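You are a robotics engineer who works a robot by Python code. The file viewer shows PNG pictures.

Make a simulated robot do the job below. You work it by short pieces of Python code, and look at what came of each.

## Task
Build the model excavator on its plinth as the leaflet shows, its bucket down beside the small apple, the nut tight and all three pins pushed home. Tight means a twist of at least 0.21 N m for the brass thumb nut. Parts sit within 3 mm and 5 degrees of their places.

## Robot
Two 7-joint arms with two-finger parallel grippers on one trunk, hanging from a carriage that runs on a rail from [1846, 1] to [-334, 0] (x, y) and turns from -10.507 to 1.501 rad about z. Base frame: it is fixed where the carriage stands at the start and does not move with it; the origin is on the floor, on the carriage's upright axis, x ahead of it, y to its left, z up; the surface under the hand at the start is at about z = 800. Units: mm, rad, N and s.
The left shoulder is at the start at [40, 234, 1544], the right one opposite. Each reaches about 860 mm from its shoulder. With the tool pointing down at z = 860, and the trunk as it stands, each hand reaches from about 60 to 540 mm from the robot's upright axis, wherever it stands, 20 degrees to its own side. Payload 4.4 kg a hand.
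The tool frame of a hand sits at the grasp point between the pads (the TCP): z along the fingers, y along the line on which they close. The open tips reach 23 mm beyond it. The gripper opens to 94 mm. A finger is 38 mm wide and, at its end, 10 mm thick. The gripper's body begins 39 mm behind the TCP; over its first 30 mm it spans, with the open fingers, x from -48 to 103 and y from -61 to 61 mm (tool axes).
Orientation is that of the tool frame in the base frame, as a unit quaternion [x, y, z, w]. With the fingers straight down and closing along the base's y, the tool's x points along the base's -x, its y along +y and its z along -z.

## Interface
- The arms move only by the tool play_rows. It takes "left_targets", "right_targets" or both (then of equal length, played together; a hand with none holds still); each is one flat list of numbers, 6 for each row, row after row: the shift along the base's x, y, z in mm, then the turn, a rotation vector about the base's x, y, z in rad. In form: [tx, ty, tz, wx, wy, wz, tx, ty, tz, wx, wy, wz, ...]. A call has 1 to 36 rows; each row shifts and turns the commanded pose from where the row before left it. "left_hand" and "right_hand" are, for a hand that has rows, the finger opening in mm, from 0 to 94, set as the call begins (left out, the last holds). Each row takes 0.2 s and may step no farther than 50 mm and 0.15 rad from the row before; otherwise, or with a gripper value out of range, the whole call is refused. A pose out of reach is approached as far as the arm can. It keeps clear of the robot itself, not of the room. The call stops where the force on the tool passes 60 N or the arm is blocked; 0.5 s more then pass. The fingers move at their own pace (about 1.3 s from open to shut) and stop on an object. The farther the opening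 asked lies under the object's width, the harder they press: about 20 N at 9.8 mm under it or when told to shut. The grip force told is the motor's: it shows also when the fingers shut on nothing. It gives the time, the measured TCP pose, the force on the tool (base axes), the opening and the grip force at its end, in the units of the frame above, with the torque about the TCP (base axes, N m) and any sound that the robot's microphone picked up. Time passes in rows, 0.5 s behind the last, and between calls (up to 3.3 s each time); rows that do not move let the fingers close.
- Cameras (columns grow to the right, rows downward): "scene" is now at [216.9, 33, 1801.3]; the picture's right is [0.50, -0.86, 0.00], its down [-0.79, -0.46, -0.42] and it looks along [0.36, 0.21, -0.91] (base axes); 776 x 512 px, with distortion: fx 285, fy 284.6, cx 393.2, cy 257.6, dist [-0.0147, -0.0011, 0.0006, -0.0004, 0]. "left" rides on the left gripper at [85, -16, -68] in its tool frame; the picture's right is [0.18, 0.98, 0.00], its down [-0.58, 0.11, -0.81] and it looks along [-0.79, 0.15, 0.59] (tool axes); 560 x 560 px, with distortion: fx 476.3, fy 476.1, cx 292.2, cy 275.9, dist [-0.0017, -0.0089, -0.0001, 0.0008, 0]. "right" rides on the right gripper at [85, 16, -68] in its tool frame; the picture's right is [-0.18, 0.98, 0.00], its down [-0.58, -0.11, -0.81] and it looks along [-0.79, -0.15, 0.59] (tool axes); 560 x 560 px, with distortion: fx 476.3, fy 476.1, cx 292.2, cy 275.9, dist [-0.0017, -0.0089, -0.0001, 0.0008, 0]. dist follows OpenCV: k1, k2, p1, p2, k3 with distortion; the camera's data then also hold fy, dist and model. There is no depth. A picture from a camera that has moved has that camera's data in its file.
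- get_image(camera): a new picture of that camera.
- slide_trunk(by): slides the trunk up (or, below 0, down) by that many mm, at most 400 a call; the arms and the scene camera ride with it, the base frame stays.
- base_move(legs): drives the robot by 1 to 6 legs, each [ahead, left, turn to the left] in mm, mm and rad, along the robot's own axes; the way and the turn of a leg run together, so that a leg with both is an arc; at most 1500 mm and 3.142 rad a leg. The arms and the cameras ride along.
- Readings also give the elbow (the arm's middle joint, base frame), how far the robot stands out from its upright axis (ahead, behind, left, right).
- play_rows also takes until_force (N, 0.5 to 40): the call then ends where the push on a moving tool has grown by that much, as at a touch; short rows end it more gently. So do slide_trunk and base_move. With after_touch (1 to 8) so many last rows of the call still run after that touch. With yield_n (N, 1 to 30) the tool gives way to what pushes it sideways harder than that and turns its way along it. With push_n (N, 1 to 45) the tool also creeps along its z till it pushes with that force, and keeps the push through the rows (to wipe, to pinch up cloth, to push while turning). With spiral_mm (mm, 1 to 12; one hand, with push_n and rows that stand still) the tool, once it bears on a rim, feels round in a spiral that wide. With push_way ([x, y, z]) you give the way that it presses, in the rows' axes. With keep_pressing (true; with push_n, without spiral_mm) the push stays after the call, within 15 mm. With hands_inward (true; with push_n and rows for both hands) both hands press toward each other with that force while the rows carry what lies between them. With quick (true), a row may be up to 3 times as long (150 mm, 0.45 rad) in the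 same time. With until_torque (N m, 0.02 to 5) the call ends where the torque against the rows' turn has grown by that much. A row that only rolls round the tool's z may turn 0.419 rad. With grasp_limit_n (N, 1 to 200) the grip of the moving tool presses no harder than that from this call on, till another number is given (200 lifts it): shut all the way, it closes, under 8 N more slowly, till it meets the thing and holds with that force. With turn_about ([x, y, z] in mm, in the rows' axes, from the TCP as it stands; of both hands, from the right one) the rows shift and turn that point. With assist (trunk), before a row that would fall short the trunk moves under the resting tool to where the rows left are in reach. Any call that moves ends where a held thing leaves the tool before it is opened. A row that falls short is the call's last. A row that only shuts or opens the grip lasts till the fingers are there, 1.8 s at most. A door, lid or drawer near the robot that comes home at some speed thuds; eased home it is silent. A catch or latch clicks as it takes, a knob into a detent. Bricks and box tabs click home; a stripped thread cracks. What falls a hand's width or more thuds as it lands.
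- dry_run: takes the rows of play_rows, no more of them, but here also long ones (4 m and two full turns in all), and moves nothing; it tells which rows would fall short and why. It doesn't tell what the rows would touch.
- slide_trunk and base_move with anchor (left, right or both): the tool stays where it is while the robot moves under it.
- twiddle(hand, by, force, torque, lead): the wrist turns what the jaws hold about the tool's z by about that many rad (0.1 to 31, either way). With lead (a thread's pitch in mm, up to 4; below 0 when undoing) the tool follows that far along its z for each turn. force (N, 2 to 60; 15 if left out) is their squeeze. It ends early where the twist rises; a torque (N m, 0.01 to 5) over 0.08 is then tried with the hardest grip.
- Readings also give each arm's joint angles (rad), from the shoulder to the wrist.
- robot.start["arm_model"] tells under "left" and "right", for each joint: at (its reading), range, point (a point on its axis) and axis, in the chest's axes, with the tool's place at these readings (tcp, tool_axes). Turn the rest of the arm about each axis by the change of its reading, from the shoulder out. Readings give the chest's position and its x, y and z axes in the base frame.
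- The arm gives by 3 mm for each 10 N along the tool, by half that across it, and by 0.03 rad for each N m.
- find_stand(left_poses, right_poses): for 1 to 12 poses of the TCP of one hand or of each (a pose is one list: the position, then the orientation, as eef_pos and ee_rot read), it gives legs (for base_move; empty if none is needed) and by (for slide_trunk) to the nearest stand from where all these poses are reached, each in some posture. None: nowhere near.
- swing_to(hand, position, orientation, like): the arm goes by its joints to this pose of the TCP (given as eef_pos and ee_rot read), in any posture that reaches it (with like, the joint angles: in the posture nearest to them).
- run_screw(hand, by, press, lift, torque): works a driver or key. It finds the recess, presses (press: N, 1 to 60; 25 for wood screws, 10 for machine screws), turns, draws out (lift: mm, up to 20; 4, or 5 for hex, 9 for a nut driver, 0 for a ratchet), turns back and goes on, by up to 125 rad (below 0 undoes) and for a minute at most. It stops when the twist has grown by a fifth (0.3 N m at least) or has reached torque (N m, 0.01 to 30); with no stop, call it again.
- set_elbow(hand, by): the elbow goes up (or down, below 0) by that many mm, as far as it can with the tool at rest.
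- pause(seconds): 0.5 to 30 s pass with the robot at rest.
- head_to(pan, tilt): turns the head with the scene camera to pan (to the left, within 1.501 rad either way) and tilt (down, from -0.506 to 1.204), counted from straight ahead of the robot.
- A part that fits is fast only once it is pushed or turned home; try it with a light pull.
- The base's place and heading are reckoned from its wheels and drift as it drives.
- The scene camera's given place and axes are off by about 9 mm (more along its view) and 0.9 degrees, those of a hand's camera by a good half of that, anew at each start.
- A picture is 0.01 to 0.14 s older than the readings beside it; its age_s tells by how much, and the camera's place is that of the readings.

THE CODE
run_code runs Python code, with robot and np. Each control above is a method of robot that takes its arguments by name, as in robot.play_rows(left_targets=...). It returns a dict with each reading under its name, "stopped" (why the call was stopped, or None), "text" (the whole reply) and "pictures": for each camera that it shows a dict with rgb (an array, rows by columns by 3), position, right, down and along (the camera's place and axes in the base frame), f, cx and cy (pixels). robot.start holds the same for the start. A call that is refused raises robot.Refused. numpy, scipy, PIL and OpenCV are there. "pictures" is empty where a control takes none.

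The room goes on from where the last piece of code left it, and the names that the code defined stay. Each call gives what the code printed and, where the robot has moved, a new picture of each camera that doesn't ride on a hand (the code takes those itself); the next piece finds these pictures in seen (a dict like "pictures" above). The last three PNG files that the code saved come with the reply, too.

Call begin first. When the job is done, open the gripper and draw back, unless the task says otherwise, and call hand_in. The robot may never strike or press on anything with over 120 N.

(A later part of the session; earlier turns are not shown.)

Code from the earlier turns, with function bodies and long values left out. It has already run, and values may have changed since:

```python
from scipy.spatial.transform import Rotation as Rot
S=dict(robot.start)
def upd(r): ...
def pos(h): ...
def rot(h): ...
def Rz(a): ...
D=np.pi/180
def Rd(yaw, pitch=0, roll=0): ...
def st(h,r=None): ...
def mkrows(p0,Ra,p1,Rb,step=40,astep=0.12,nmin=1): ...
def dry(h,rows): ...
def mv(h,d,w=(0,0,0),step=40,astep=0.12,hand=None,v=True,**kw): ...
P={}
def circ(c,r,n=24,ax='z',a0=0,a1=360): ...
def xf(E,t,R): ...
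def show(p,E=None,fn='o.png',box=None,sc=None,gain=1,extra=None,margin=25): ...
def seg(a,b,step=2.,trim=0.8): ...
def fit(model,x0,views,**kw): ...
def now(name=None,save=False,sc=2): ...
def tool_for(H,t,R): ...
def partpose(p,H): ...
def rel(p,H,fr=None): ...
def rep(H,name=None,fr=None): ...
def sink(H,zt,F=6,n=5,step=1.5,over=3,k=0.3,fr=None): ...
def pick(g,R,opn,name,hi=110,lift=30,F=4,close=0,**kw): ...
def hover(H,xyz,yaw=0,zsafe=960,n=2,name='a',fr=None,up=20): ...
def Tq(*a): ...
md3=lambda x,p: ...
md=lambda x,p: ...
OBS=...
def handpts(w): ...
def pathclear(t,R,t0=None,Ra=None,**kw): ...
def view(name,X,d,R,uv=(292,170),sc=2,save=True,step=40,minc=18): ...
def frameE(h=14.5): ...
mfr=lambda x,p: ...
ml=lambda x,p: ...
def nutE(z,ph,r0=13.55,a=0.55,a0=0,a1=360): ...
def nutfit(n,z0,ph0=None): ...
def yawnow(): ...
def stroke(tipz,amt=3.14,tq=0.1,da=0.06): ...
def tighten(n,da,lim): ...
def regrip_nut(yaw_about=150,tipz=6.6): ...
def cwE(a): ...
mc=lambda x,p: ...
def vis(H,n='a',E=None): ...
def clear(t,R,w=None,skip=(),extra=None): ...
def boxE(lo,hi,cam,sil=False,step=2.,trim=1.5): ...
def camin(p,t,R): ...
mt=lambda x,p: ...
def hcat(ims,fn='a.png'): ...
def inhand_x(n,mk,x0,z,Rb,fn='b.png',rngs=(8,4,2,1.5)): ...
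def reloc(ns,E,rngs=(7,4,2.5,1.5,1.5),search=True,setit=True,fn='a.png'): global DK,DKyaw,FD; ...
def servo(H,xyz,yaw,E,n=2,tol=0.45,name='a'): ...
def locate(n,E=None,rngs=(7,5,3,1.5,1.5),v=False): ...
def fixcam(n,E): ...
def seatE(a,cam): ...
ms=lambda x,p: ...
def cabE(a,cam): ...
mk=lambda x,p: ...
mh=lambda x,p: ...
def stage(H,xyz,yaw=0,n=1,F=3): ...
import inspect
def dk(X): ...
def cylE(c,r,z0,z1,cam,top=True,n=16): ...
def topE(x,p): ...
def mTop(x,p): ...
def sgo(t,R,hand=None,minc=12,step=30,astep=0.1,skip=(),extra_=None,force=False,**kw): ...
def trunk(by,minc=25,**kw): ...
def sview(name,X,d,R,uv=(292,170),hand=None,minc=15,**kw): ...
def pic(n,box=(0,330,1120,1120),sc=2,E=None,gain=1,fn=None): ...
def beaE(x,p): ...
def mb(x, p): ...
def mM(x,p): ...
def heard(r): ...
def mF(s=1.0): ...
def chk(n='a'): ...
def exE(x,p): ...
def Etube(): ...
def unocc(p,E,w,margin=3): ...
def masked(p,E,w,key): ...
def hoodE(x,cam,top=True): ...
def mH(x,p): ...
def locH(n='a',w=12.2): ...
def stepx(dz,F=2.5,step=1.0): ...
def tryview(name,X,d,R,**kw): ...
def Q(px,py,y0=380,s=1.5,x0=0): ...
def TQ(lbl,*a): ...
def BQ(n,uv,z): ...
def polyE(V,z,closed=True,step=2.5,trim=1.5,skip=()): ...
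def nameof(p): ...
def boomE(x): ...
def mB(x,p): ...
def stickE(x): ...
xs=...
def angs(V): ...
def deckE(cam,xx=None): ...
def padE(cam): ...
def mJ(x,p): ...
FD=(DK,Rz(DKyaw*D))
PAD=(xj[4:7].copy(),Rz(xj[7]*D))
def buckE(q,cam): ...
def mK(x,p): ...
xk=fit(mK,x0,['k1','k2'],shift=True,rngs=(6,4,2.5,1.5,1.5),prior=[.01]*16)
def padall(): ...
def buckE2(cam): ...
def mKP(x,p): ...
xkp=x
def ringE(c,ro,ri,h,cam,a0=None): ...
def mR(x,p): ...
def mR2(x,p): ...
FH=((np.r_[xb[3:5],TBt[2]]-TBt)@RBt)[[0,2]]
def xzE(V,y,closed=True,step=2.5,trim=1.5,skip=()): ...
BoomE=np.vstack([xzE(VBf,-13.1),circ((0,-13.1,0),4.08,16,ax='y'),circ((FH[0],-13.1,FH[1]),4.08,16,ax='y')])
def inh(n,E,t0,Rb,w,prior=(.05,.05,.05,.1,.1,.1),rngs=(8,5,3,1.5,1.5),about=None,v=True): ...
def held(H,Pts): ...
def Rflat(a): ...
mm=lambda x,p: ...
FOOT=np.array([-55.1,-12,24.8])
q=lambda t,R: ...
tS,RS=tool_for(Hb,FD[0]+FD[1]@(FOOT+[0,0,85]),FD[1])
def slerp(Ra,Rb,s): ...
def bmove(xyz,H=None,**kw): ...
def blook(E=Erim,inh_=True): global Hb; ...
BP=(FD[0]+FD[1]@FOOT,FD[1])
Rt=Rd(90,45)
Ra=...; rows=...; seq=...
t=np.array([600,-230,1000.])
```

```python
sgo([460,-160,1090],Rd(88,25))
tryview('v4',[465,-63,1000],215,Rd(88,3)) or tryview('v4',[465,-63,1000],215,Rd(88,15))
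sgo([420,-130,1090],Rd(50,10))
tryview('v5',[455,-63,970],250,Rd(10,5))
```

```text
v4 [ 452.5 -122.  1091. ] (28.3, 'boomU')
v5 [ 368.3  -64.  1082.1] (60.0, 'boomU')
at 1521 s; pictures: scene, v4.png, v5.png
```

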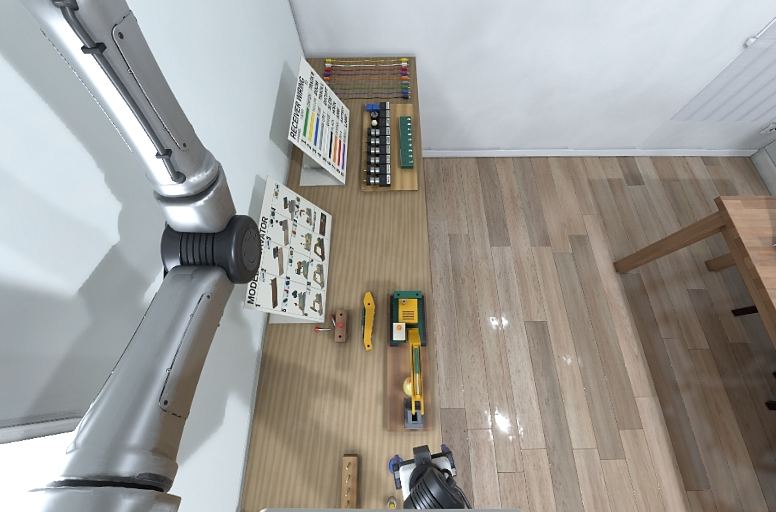

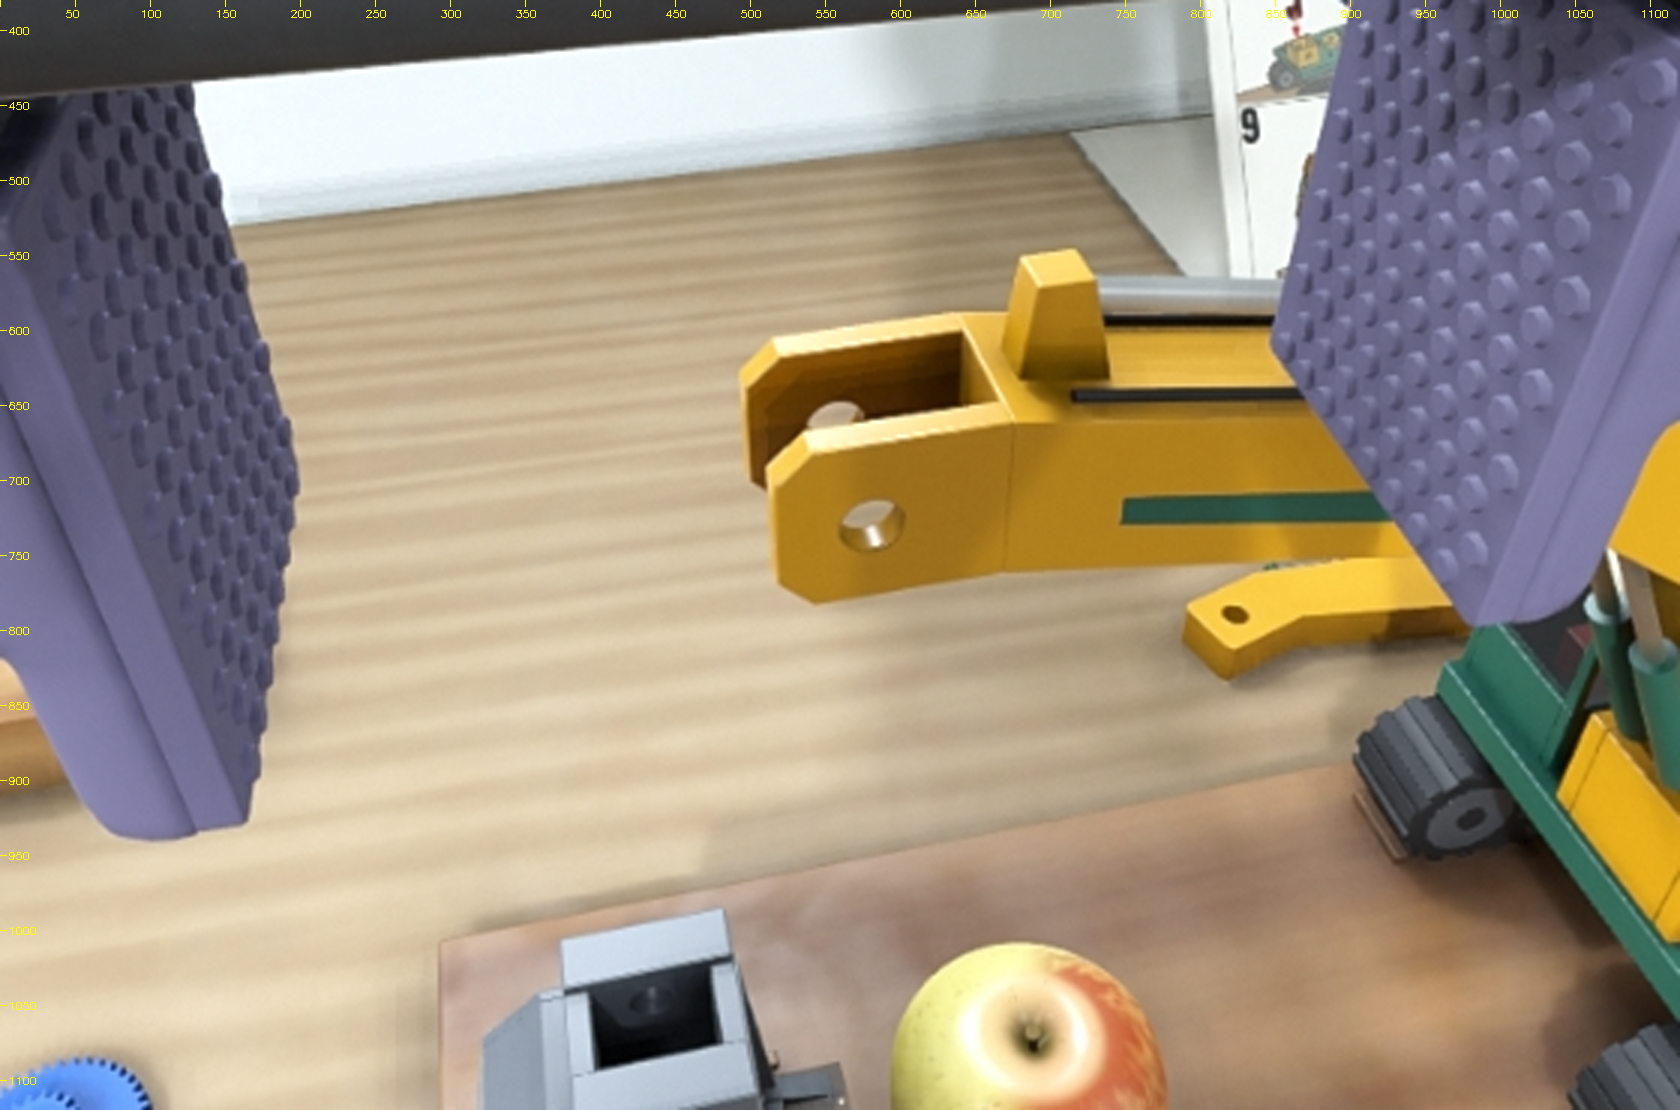

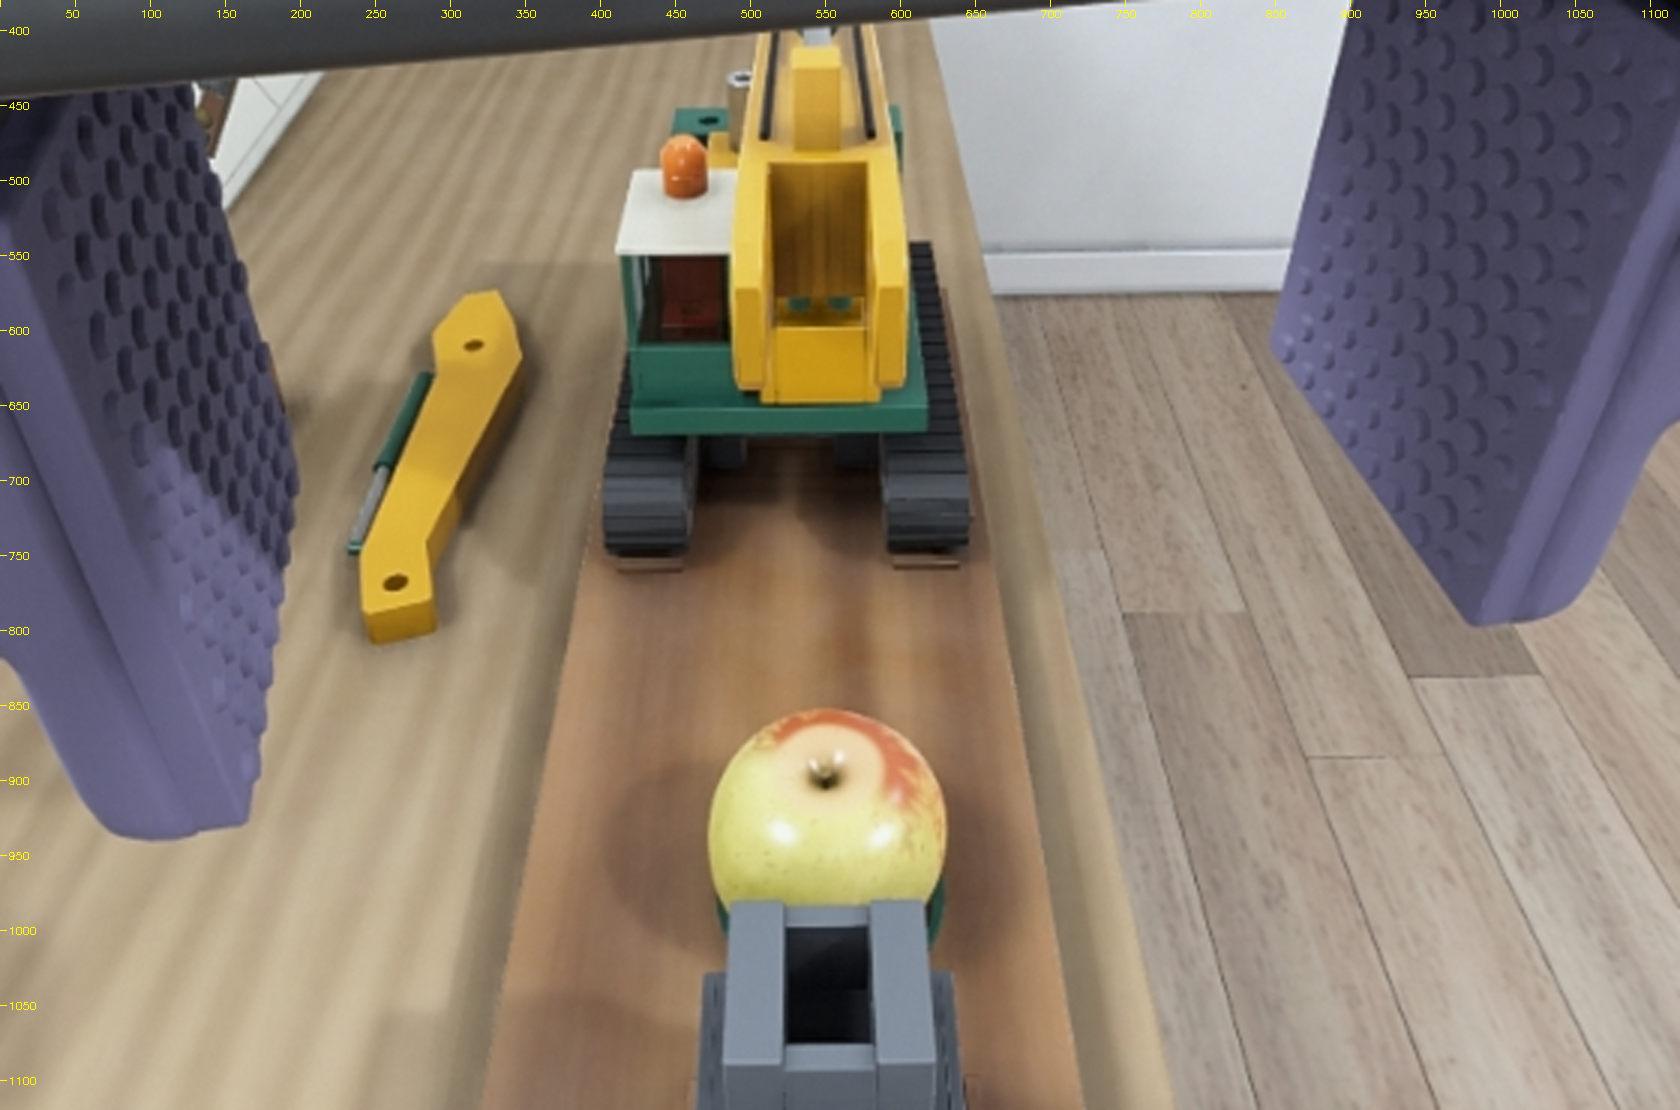

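```python
Eup=BoomE[(BoomE[:,2]>17)]
def sockE(): return np.vstack([seg((-73.75,-30.2,38),(-35.45,-30.2,38)),seg((-73.75,-30.2,10),(-35.45,-30.2,10)),seg((-35.45,-30.2,10),(-35.45,-30.2,38)),circ((-55.1,-30.2,24.8),4.2,16,ax='y'),seg((-75,-44.7,10),(20,-44.7,10)),seg((-75,-44.7,0),(20,-44.7,0))])
KP=(PAD[0]+PAD[1]@np.r_[xkp[:2],0.3],PAD[1]@Rz(xkp[2]*D))
def boomP(x): return FD[0]+FD[1]@(FOOT+x[:3]),FD[1]@Rot.from_rotvec(np.array(x[3:6])*D).as_matrix()
def ktop():
    sx,sy,h,iy=xk[3],xk[4],xk[5],xk[14]
    return np.vstack([seg((-sx,s*y,h),(sx,s*y,h)) for s in(-1,1) for y in(sy,iy)]+[seg((a*sx,s*sy,h),(a*sx,s*iy,h)) for s in(-1,1) for a in(-1,1)])
def mV(x,p):
    n=nameof(p); Kp=(KP[0]+np.r_[x[6:8],0],KP[1])
    if n=='v5':
        Ef=np.vstack([seg((-191,s*13.1,144.3),(-165,s*13.1,144.3)) for s in(-1,1)]+[seg((-196.8,s*13.1,139),(-196.8,s*13.1,123)) for s in(-1,1)]+[seg((x[9],-7.5,144.3),(x[9],7.5,144.3),1)]+[seg((x[9],s*x[8],144),(x[9],s*x[8],122)) for s in(-1,1)])
        E=[xf(Ef,*boomP(x)),xf(ktop(),*Kp),xf(np.vstack([seg((-75,-44.7,10),(-75,46.8,10)),seg((-75,-44.7,0),(-75,46.8,0)),seg((-75,-44.7,10),(-75,-44.7,0),1),seg((-75,46.8,10),(-75,46.8,0),1)]),*FD),xf(np.vstack([seg((20,-55.7,0),(170,-55.7,0),4),seg((20,79.25,0),(170,79.25,0),4)]),*PAD)]
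    else:
        E=[xf(Eup,*boomP(x))]
        if n in('v1','v2'): E.append(xf(sockE(),*FD))
        if n=='v1': E.append(xf(buckE2(np.array([0,-100,100.])),*Kp))
        if n=='v4': E.append(xf(ktop(),*Kp))
    return masked(p,np.vstack(E),94,'V')
xv=fit(mV,[0,0,0.5,0,-1.2,0,0,0,8,-165.5],['v1','v2','v3','v4','v5'],shift=True,rngs=(7,5,3,1.5,1.5),prior=[.3,1,.3,.1,.01,.1,.1,.1,.1,.1])
BP=boomP(xv); fh=BP[0]+BP[1]@np.array([FH[0],0,FH[1]]); kh=KP[0]+np.r_[xv[6:8],0]+KP[1]@np.array([0,0,72.0])
print('fork hole',fh,dk(fh),'bucket hole',kh,dk(kh),'diff',FD[1].T@(fh-kh),np.linalg.norm(fh-kh))
pic('v1',box=(100,500,1000,1120),sc=3,E=mV(xv,P['v1'])); pic('v5',box=(300,380,800,1120),sc=3,E=mV(xv,P['v5']))
```

```text
fit [   0.272    0.847    1.248    0.323   -0.878   -0.139   -0.359   -0.272    8.08  -166.547] n 1359 inl 0.75 med 0.31 ('shifts', [[-0.23, 0.03, 0.48], [-0.72, 0.27, 0.24], [0.27, 0.02, 0.5], [-0.17, 0.07, -0.43], [0.35, 0.6, 0.16]])
fork hole [ 467.516  -61.789 1026.157] [-240.96  -11.43  153.56] bucket hole [431.702 -61.98  893.373] [-276.77  -11.99   20.78] diff [ 35.81    0.554 132.783] 137.52840040419136
at 1521 s; pictures: v1.png, v5.png
```

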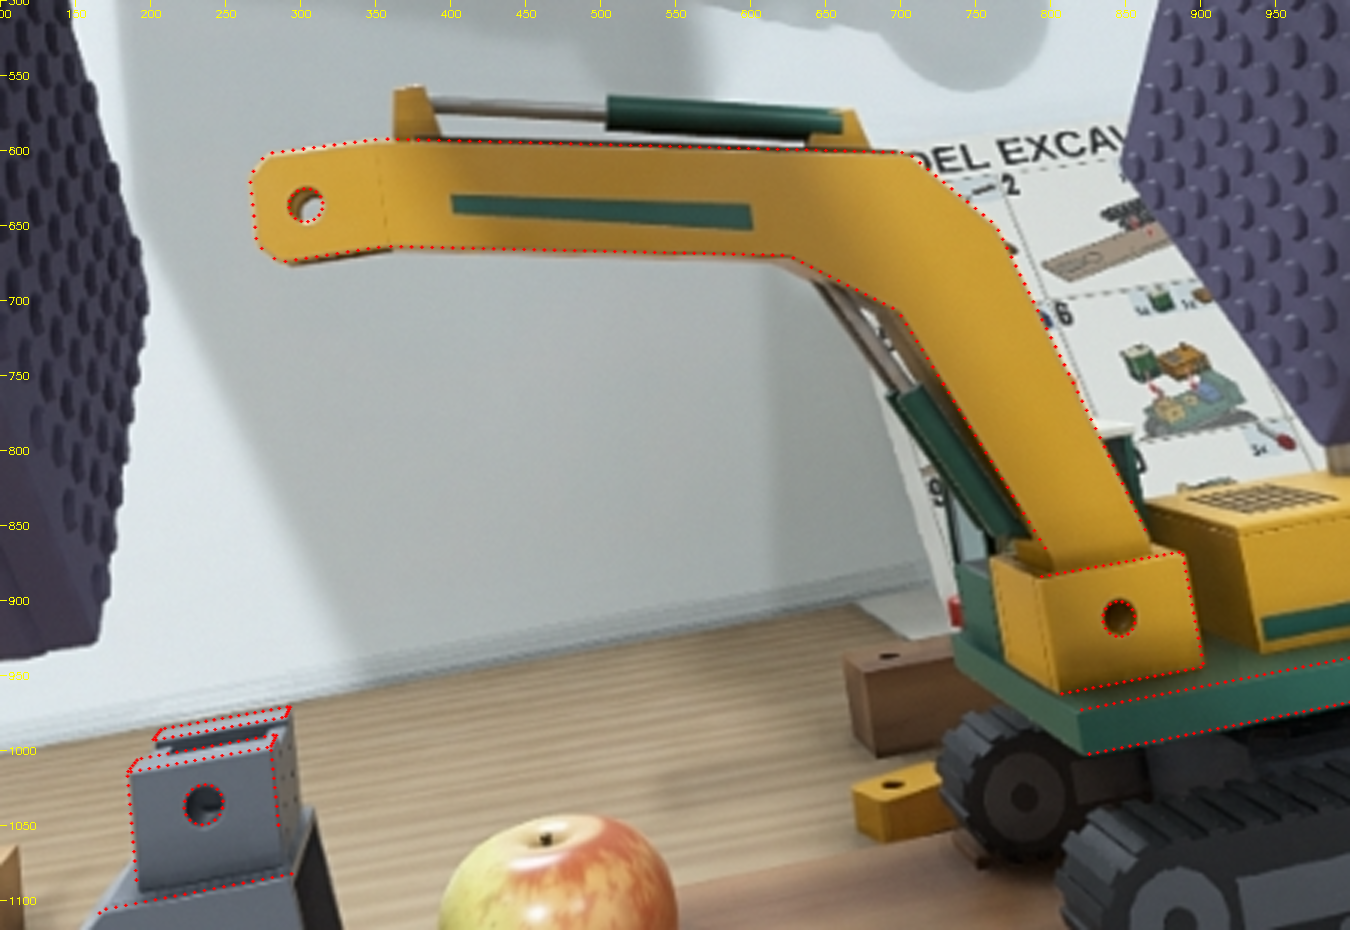

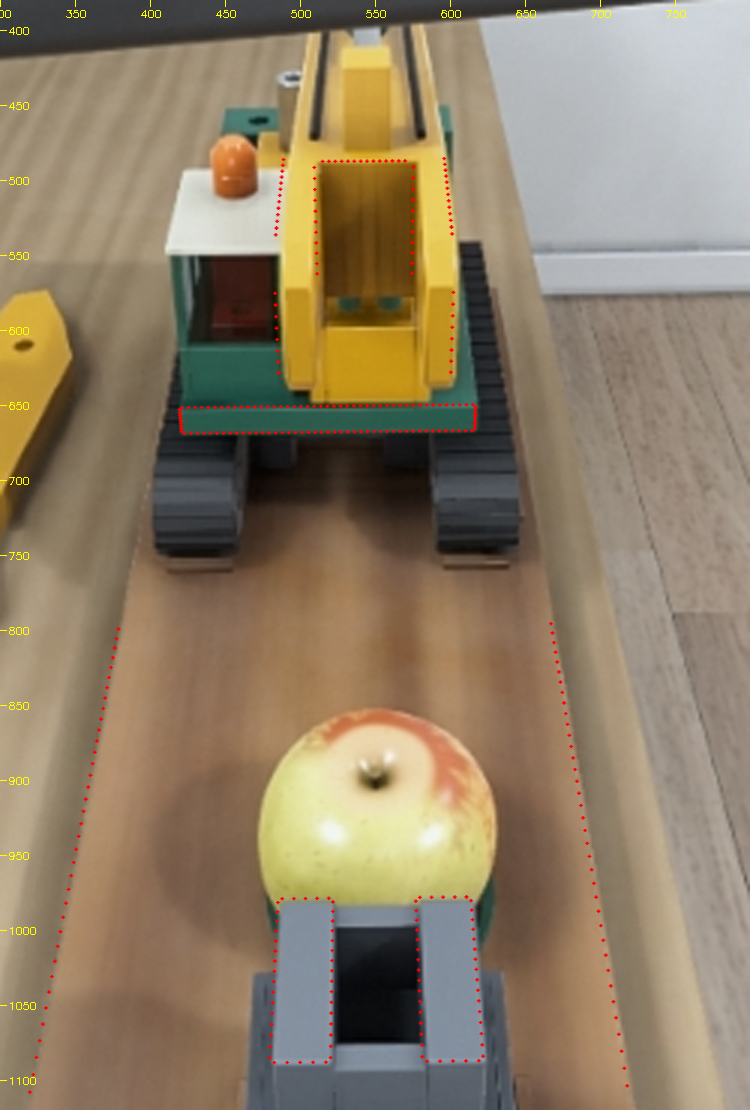

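```python
am=robot.start['arm_model']['right']
print({k:(v if k!='joints' else None) for k,v in am.items()} if isinstance(am,dict) else am)
try:
    for j in am['joints']: print(j)
except Exception as e: print(e)
```

```text
{'at': [0.80774, 0.30543, -0.97162, 1.22854, 0.79482, -1.57202, 0.69569], 'range': [[-1.15192, 2.96706], [-0.40143, 2.56563], [-2.56563, 2.56563], [0.03491, 2.51327], [-2.86234, 2.86234], [-2.00713, 2.00713], [-3.00197, 3.00197]], 'point': [[40.0, -161.4, 0.0], [40.0, -234.4, 0.0], [117.4, -268.1, -74.0], [315.9, -322.3, -239.5], [410.2, -272.7, -261.2], [580.1, -130.8, -261.0], [580.1, -130.8, -316.0]], 'axis': [[0.0, -1.0, 0.0], [-0.6912, 0.0, -0.7227], [0.6892, -0.3007, -0.6592], [0.4482, -0.5378, 0.714], [0.7675, 0.641, 0.0011], [0.641, -0.7675, 0.0003], [0.0001, -0.0003, -1.0]], 'slides': [False, False, False, False, False, False, False], 'tcp': [580.1, -130.9, -423.0], 'tool_axes': [[-1.0, -0.0001, -0.0001], [-0.0001, 1.0, -0.0003], [0.0001, -0.0003, -1.0]]}
'joints'
at 1521 s; pictures: none, as the robot has not moved
```

```python
def armclear():
    c=np.array(S['chest position']); A=np.array(S['chest axes']); sh=c+np.array([40,-234.4,0])@A
    el=np.array(S['right_elbow']); wr=pos('right')-162*rot('right')[:,2]; best=(1e9,None)
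    for a,b,r_ in((sh,el,68),(el,wr,55)):
        X=a+np.outer(np.linspace(0,1,25),b-a)
        for k,bx in OBS.items():
            z0=bx[5] if len(bx)>5 else -1e4
            d=np.linalg.norm(np.c_[np.maximum(0,np.maximum(bx[0]-X[:,0],X[:,0]-bx[1])),np.maximum(0,np.maximum(bx[2]-X[:,1],X[:,1]-bx[3])),np.maximum(0,np.maximum(X[:,2]-bx[4],z0-X[:,2]))],axis=1).min()-r_
            if d<best[0]: best=(round(float(d),1),k)
    return best,el.round(0).tolist()
OBS['boomU']=(452,640,-79,-48,1062,990)
def wgo(t,R,n=3,amin=25,**kw):
    """sgo in n parts, checking the arm's links after each"""
    t0=pos('right'); Ra=rot('right'); t=np.array(t,float)
    for i in range(1,n+1):
        sgo(t0+(t-t0)*i/n,slerp(Ra,R,i/n),**kw); a=armclear()
        if a[0][0]<amin: raise RuntimeError('arm near %s'%(a,))
    print('  at',pos('right'),'arm',a)
wgo([400,-200,1100],Rd(45,15)); wgo([520,-230,1080],Rd(90,15))
r=upd(robot.base_move(legs=[[270,0,0]])); st('right',r)
```

```text
at [ 400.  -198.1 1100.8] arm ((203.7, 'boomU'), [220.0, -507.0, 1336.0])
  at [ 520.6 -228.3 1079.6] arm ((203.4, 'boomU'), [359.0, -537.0, 1334.0])
right t 1529.5 pos [ 789.7 -228.5 1078.5] yaw 89.6 z [-0.     0.257 -0.967] F [0.0, -0.2, -0.4] T [0.0, 0.01, 0.0] w 94.1 gf 0.1 stop None
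    j [-0.058, 1.009, -0.934, 2.257, 0.623, -1.127, -0.532] elb [629.8, -538.6, 1333.9] out [637.0, 94.0, 305.0, 615.0] base [591.9, 0.2, -0.016] chest z 1554.9
at 1529 s; pictures: scene
```

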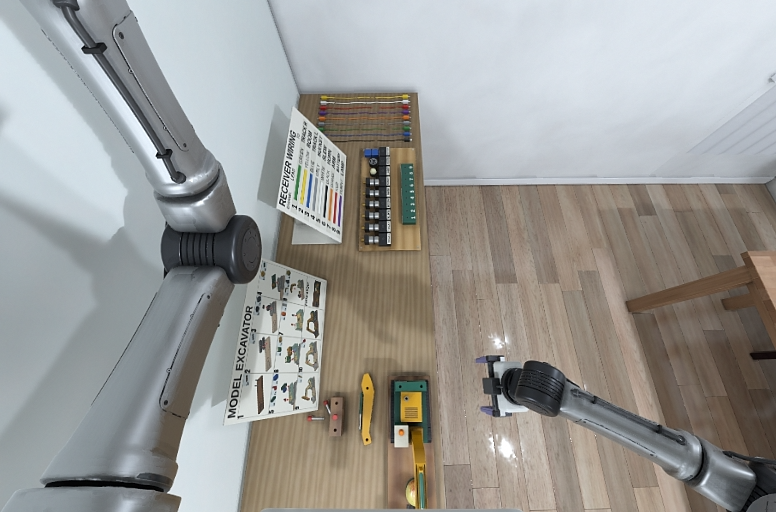

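```python
wgo([840,-60,1080],Rd(120,5),n=2); wgo([820,75,1075],Rd(172,0),n=2)
trunk(-120); print(armclear())
sview('s3',[700,78,816],230,Rd(178,0)); print(armclear())
sgo([790,90,960],Rd(150,0))
sview('s4',[715,78,816],240,Rd(140,-12)); print(armclear())
as_=16.15*D
RSt=np.array([[np.sin(as_),0,np.cos(as_)],[-np.cos(as_),0,np.sin(as_)],[0,-1,0]]); TSt=np.r_[xs[1:3],xs[0]-7.65]
VSf=((np.c_[xs[8:].reshape(-1,2),np.full(12,TSt[2])]-TSt)@RSt)[:,[0,2]]; SH=((np.r_[xs[3:5],TSt[2]]-TSt)@RSt)[[0,2]]
print(VSf.round(1),SH,np.linalg.det(RSt))
StickE=np.vstack([xzE(VSf,-7.65,skip=(1,11)),circ((0,-7.65,0),4.06,16,ax='y'),circ((SH[0],-7.65,SH[1]),4.06,16,ax='y')])
StickPts=np.vstack([xzE(VSf,s*7.65,step=8,trim=0)[:,:3] for s in(-1,1)])
mm=lambda x,p: masked(p,xf(StickE,x[:3],Rflat(x[3]*D)),94,'sE')
xs2=fit(mm,np.r_[TSt,16.15-90],['s3','s4'],shift=True,rngs=(10,6,3,1.5,1.5))
pic('s3',E=mm(xs2,P['s3']),sc=2)
```

```text
at [ 840.4  -62.2 1080.7] arm ((207.3, 'boomU'), [740.0, -380.0, 1228.0])
  at [ 820.1   74.8 1076.2] arm ((195.9, 'boomU'), [822.0, -254.0, 1232.0])
right t 1536.5 pos [821.4  74.4 956.6] yaw 172.0 z [-0.002  0.    -1.   ] F [-0.1, -0.2, -0.9] T [0.0, -0.01, 0.02] w 94.1 gf 0.2 stop None
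    j [0.524, 0.122, -1.562, 1.81, 0.531, -1.676, -1.395] elb [816.2, -254.6, 1110.5] out [637.0, 94.0, 305.0, 310.0] base [593.2, 0.5, -0.014] chest z 1437.9
((128.3, 'exm'), [816.0, -255.0, 1110.0])
Traceback (most recent call last):
  File "code203", line 4, in <module>
    sview('s3',[700,78,816],230,Rd(178,0)); print(armclear())
    ~~~~~^^^^^^^^^^^^^^^^^^^^^^^^^^^^^^^^^
  File "code125", line 20, in sview
    P.pop(name,None); t=lookpose('right',X,d,R,uv); sgo(t,R,hand=hand,minc=minc,**kw); p=now(name); print(name,p['tp'].round(1),clear(p['tp'],p['tR'])); return p
                                                    ~~~^^^^^^^^^^^^^^^^^^^^^^^^^^^^^^
  File "code125", line 7, in sgo
    if c[0]<min(minc,c0[0]-0.5) and not force: raise RuntimeError('too close %s'%(c,))
                                               ^^^^^^^^^^^^^^^^^^^^^^^^^^^^^^^^^^^^^^^
RuntimeError: too close (8.0, 'deck')
at 1536 s; pictures: scene
```

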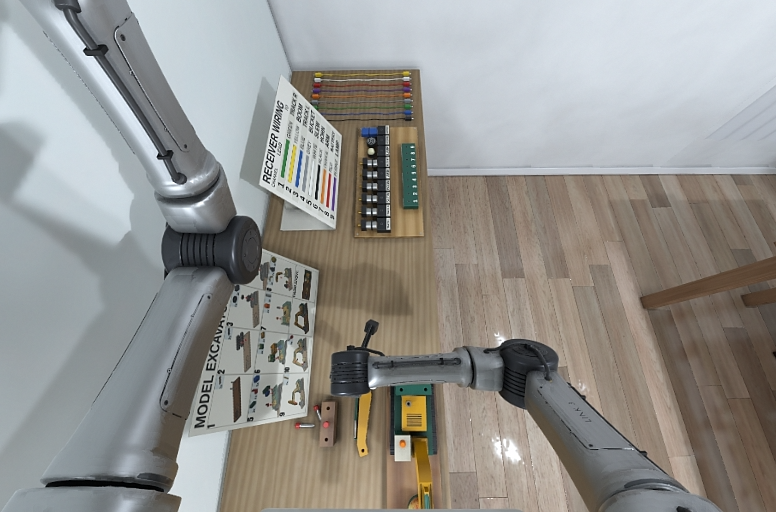

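```python
OBS['deck']=(632,795,-99,-4,884); OBS['cw']=(765,794,-98,-7,913)
sview('s3',[700,95,816],230,Rd(178,0),hand=80); print(armclear())
sview('s4',[725,110,816],250,Rd(150,-15)); print(armclear())
as_=16.15*D
RSt=np.array([[np.sin(as_),0,np.cos(as_)],[-np.cos(as_),0,np.sin(as_)],[0,-1,0]]); TSt=np.r_[xs[1:3],xs[0]-7.65]
VSf=((np.c_[xs[8:].reshape(-1,2),np.full(12,TSt[2])]-TSt)@RSt)[:,[0,2]]; SH=((np.r_[xs[3:5],TSt[2]]-TSt)@RSt)[[0,2]]
print(VSf.round(1),SH,np.linalg.det(RSt))
StickE=np.vstack([xzE(VSf,-7.65,skip=(1,11)),circ((0,-7.65,0),4.06,16,ax='y'),circ((SH[0],-7.65,SH[1]),4.06,16,ax='y')])
StickPts=np.vstack([xzE(VSf,s*7.65,step=8,trim=0)[:,:3] for s in(-1,1)])
mm=lambda x,p: masked(p,xf(StickE,x[:3],Rflat(x[3]*D)),80,'sE')
xs2=fit(mm,np.r_[TSt,16.15-90],['s3','s4'],shift=True,rngs=(10,6,3,1.5,1.5))
pic('s3',E=mm(xs2,P['s3']),sc=2)
```

```text
s3 [762.4  81.  921. ] (35.4, 'cw')
((81.9, 'boomU'), [792.0, -243.0, 1097.0])
s4 [754.   75.3 950.3] (37.1, 'cw')
((45.3, 'boomU'), [754.0, -230.0, 1082.0])
[[ -9.1 -11.7]
 [  9.2 -11.7]
 [ 10.9  -9.9]
 [ 11.   18. ]
 [ 56.2 120.5]
 [ 56.1 150.4]
 [ 52.4 177.2]
 [ 38.3 177.4]
 [ 22.5 151.1]
 [ 22.3 121.1]
 [-10.8  18. ]
 [-10.9  -9.4]] [ 38.263 135.644] 1.0
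fit [629.912  77.265 808.349 -73.818] n 299 inl 1.00 med 0.16 ('shifts', [[0.14, 0.06, -0.21], [-0.14, -0.06, 0.21]])
at 1540 s; pictures: scene, s3.png
```

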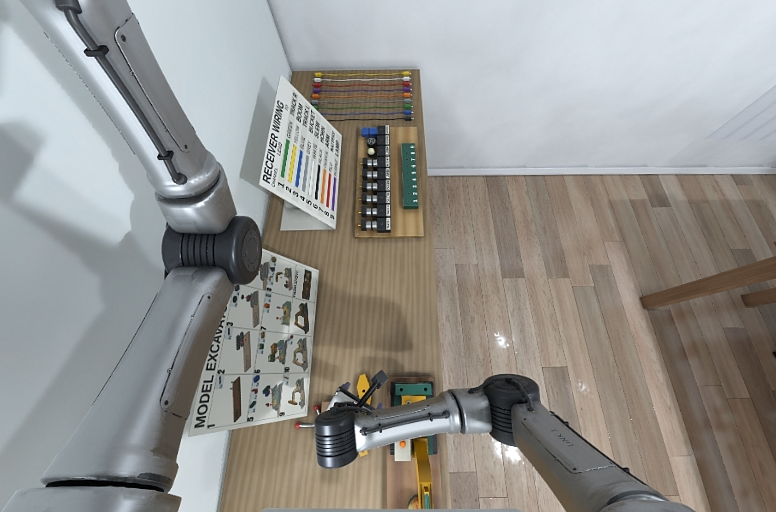

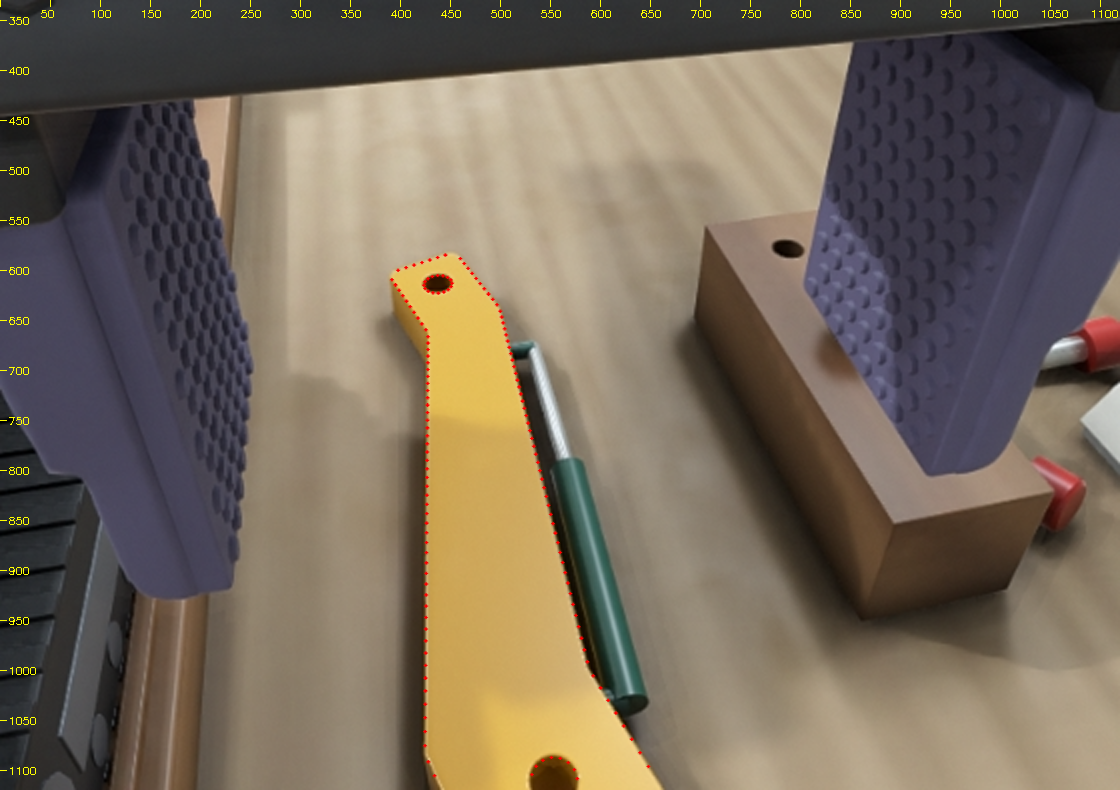

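```python
Ts2=xs2[:3]; Rs2=Rflat(xs2[3]*D)
r=upd(robot.set_elbow(hand='right',by=60)); print(armclear())
Rg=Rd(175,10); g3=np.array([709.5,82.7,828.2])
print(clear(g3,Rg,56,skip=('stick','table')),clear(g3,Rg,56,skip=[k for k in OBS if k!='table']))
wgo(g3+[0,0,65],Rg,n=2,hand=56)
p=pick(g3,Rg,56,'st1',hi=50,lift=0); print(armclear())
r=mv('right',(0,0,20),step=4,v=False); p=now('st1'); mF()
pg=P['st1_g']; t0=pg['tR'].T@(Ts2-pg['tp']); Rb=pg['tR'].T@Rs2; wS=S['right_grip_width']
Hs,E=inh('st1',StickE,t0,Rb,wS,prior=(.1,.1,.3,.3,.3,.1))
pic('st1',box=(200,380,1000,1120),sc=3,E=E); print(Hs[0])
```

```text
((87.4, 'boomU'), [855.0, -198.0, 1134.0])
(8.2, 'tracks') (1.6, 'table')
  at [709.8  81.3 893.4] arm ((77.5, 'boomL'), [851.0, -219.0, 1134.0])
  err [-0.53  0.98 -0.55] [-0.1  1.9  1.8] mrad
  err [ 0.97 -0.78  0.15] [0.6 3.8 1.5] mrad
  err [ 1.35  1.3  -1.46] [-0.9 -6.7  0.8] mrad
  err [-0.46  0.   -0.25] [8.2 1.7 3.9] mrad
right t 1554.7 pos [710.2  83.1 827.8] yaw 174.8 z [-0.171  0.01  -0.985] F [0.3, -0.1, 0.7] T [0.03, -0.04, 0.02] w 38.7 gf 20.0 stop None
    j [0.593, -0.012, -2.051, 1.489, 0.726, -1.189, -1.187] elb [830.2, -205.0, 1115.0] out [637.0, 94.0, 305.0, 301.0] base [593.1, 0.5, -0.014] chest z 1433.6
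   >> right joints allow a turn about the tool's z of: [4.538, -2.094]
at grip [0.406 0.209 0.257]
((31.6, 'exm'), [830.0, -205.0, 1115.0])
mean F [-0.4, 0.4, -0.1] [-0.02, -0.04, -0.01]
fit [-0.251  0.38   0.242 -0.323 -0.078  0.209] n 86 inl 0.92 med 0.19 
[-74.858  13.051  33.534]
at 1558 s; pictures: scene, st1.png
```

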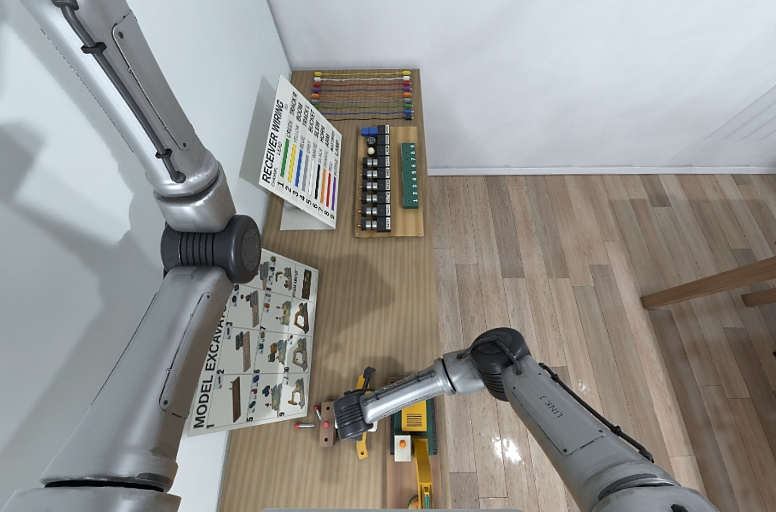

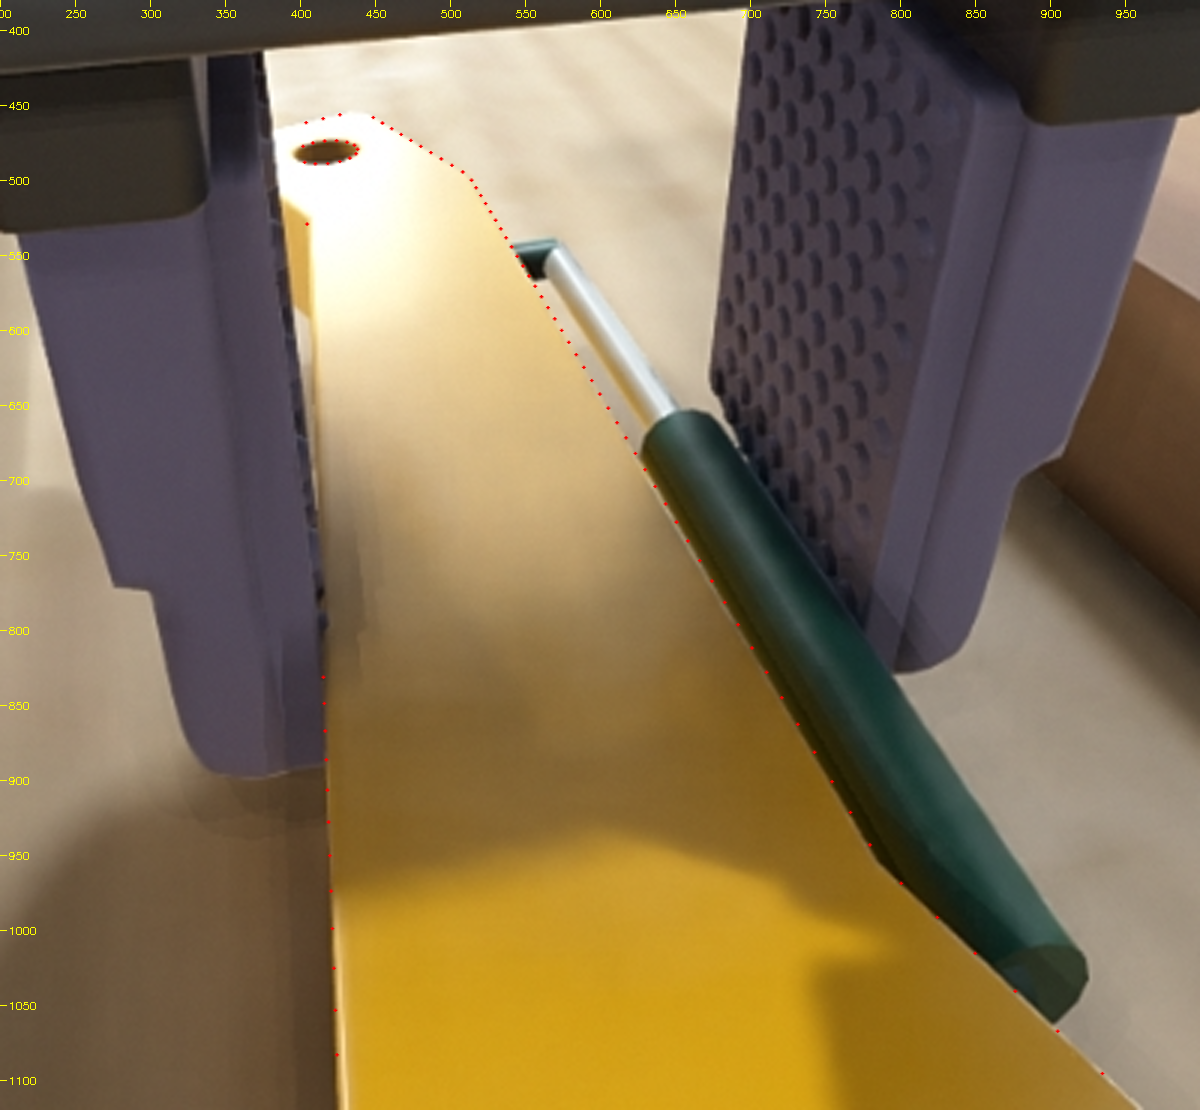

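```python
OBS.pop('stick'); xs_=held(Hs,StickPts)
wgo([725,95,900],Rg,n=1,extra_=xs_,skip=('table',),minc=8,step=12)
wgo([810,85,955],Rg,n=2,extra_=xs_,step=20)
trunk(115)
wgo([880,-80,1065],Rd(150,10),n=2,extra_=xs_)
wgo([860,-290,1020],Rd(100,20),n=2,extra_=xs_)
KH=(kh.copy(),KP[1])
tS,RS=tool_for(Hs,KH[0],FD[1]); print(tS,RS.round(2))
t=np.array([860,-290,1020.]); rows=[]; Ra=rot('right')
seq=[Rd(45,30,30),Rd(0,0,60),RS]
for Rn in seq: rows+=mkrows(t,Ra,t,Rn,45,0.3); Ra=Rn
print(dry('right',rows[:36]))
```

```text
at [725.2  94.9 899.4] arm ((91.1, 'exm'), [863.0, -207.0, 1139.0])
  at [808.8  83.7 957. ] arm ((159.0, 'exm'), [904.0, -232.0, 1184.0])
right t 1563.5 pos [ 809.9   84.  1070.2] yaw 174.8 z [-0.171  0.018 -0.985] F [-0.1, -0.5, -0.4] T [0.03, -0.01, 0.01] w 38.7 gf 20.2 stop None
    j [0.86, 0.058, -1.88, 1.765, 0.963, -1.37, -1.216] elb [906.3, -228.4, 1296.3] out [637.0, 94.0, 305.0, 302.0] base [593.1, 0.5, -0.014] chest z 1547.0
  at [ 881.4  -81.5 1065.5] arm ((257.2, 'boomU'), [882.0, -406.0, 1328.0])
Traceback (most recent call last):
  File "code206", line 7, in <module>
    wgo([860,-290,1020],Rd(100,20),n=2,extra_=xs_)
    ~~~^^^^^^^^^^^^^^^^^^^^^^^^^^^^^^^^^^^^^^^^^^^
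  File "code202", line 17, in wgo
    sgo(t0+(t-t0)*i/n,slerp(Ra,R,i/n),**kw); a=armclear()
    ~~~^^^^^^^^^^^^^^^^^^^^^^^^^^^^^^^^^^^^
  File "code125", line 13, in sgo
    if e>4 or a>0.04: raise RuntimeError('fell short %.1f %.3f'%(e,a))
                      ^^^^^^^^^^^^^^^^^^^^^^^^^^^^^^^^^^^^^^^^^^^^^^^^
RuntimeError: fell short 4.3 0.005
at 1569 s; pictures: scene
```

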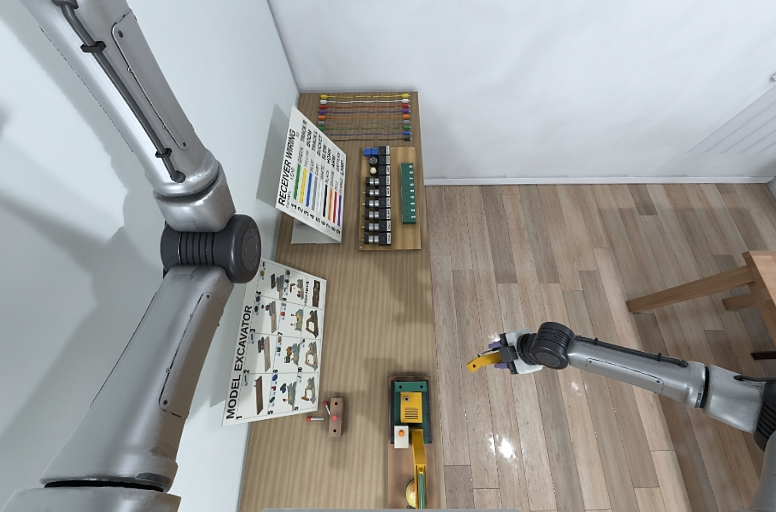

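```python
src=inspect.getsource(sgo).replace('e>4 or','e>7 or'); exec(src)
st('right')
KH=(kh.copy(),KP[1])
tS,RS=tool_for(Hs,KH[0],FD[1]); print(tS,RS.round(2))
t=np.array([860,-290,1040.]); rows=[]; Ra=rot('right')
seq=[Rd(45,30,30),Rd(0,0,60),RS]
for Rn in seq: rows+=mkrows(t,Ra,t,Rn,45,0.3); Ra=Rn
txt=dry('right',rows[:36]); print(txt)
if 'every row' in txt:
    for Rn in seq: sgo(t,Rn,astep=0.1,minc=30,extra_=xs_)
    st('right')
    trunk(-90,extra=xs_)
    r=upd(robot.base_move(legs=[[-400,0,0]])); st('right',r)
```

```text
right t 1568.8 pos [ 857.  -287.  1019.6] yaw 100.1 z [-0.063  0.333 -0.941] F [-0.6, -0.4, 0.0] T [-0.04, 0.0, -0.01] w 38.7 gf 20.0 stop None
    j [0.625, 1.089, -1.642, 1.906, 1.051, -0.681, -0.864] elb [740.0, -555.6, 1384.3] out [637.0, 94.0, 306.0, 624.0] base [593.1, 0.5, -0.014] chest z 1547.1
[448.118 -82.451 972.178] [[ 0.36  0.93 -0.05]
 [ 0.17 -0.01  0.99]
 [ 0.92 -0.36 -0.16]]
every row is in reach
right t 1577.9 pos [ 860.1 -289.4 1040.7] yaw -90.4 z [-0.052  0.987 -0.152] F [0.0, -0.1, -0.9] T [-0.01, 0.03, -0.02] w 38.7 gf 20.1 stop None
    j [0.061, 0.923, -0.902, 1.374, 2.571, -1.199, 1.183] elb [657.4, -517.7, 1306.6] out [637.0, 94.0, 305.0, 597.0] base [593.1, 0.5, -0.014] chest z 1550.2
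right t 1579.5 pos [ 860.3 -290.   951.8] yaw -90.4 z [-0.052  0.987 -0.152] F [-0.3, -0.5, -0.6] T [-0.02, 0.02, 0.03] w 38.7 gf 20.4 stop None
    j [0.058, 0.922, -0.897, 1.374, 2.567, -1.201, 1.183] elb [658.9, -522.3, 1217.0] out [637.0, 94.0, 305.0, 596.0] base [593.1, 0.5, -0.014] chest z 1459.3
right t 1582.3 pos [ 460.  -288.5  949.8] yaw -89.9 z [-0.06   0.987 -0.15 ] F [0.3, 0.0, -0.8] T [0.0, 0.0, -0.02] w 38.7 gf 20.0 stop None
    j [0.058, 0.92, -0.897, 1.372, 2.566, -1.201, 1.182] elb [258.3, -516.6, 1216.7] out [637.0, 94.0, 305.0, 596.0] base [192.0, 0.5, -0.011] chest z 1459.7
at 1582 s; pictures: scene
```

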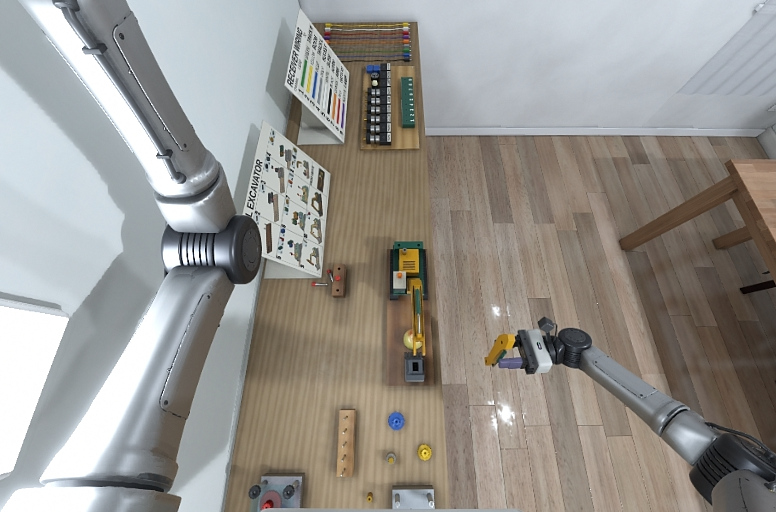

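```python
Hs,E=inh((now('a'),'a')[1],StickE,Hs[0],Hs[1],wS,prior=(.1,.1,.3,.3,.3,.1))
FK=(KH[0],FD[1])
def spose(d): return tool_for(Hs,FK[0]+FK[1]@np.array(d,float),FK[1])
t,R=spose([-55,-110,36]); wgo(t,R,n=2,extra_=xs_)
t,R=spose([-50,0,32]); print(pathclear(t,R,extra=xs_))
sgo(t,R,step=10,extra_=xs_,minc=8,until_force=3)
p=now('a'); Hs,E=inh('a',StickE,Hs[0],Hs[1],wS,prior=(.1,.1,.3,.3,.3,.1)); print(rel(p,Hs,FK))
KPc=(kh-KP[1]@np.array([0,0,72.]),KP[1])
Efork=np.vstack([seg((-191,s*y,144.3),(-167,s*y,144.3)) for s in(-1,1) for y in(13.1,8.08)]+[seg((-166.5,-8,144.3),(-166.5,8,144.3),1)])
show('a',E,'a.png',box=(0,330,1120,1120),sc=3,extra=np.vstack([xf(ktop(),*KPc),xf(Efork,*BP),xf(Eup[Eup[:,0]<-120],*BP)]))
```

```text
fit [-0.297 -0.084  0.224 -0.67   0.049 -0.033] n 85 inl 0.87 med 0.20 
  at [ 389.1 -191.3 1009.3] arm ((222.1, 'boomU'), [224.0, -535.0, 1239.0])
(14.0, 'boomU')
fit [-0.008 -0.212  0.023 -0.647  0.075  0.128] n 85 inl 0.84 med 0.18 
(array([-48.102,   0.284,  33.608]), array([-0.064, -0.087, -0.406]))
at 1591 s; pictures: scene, a.png
```

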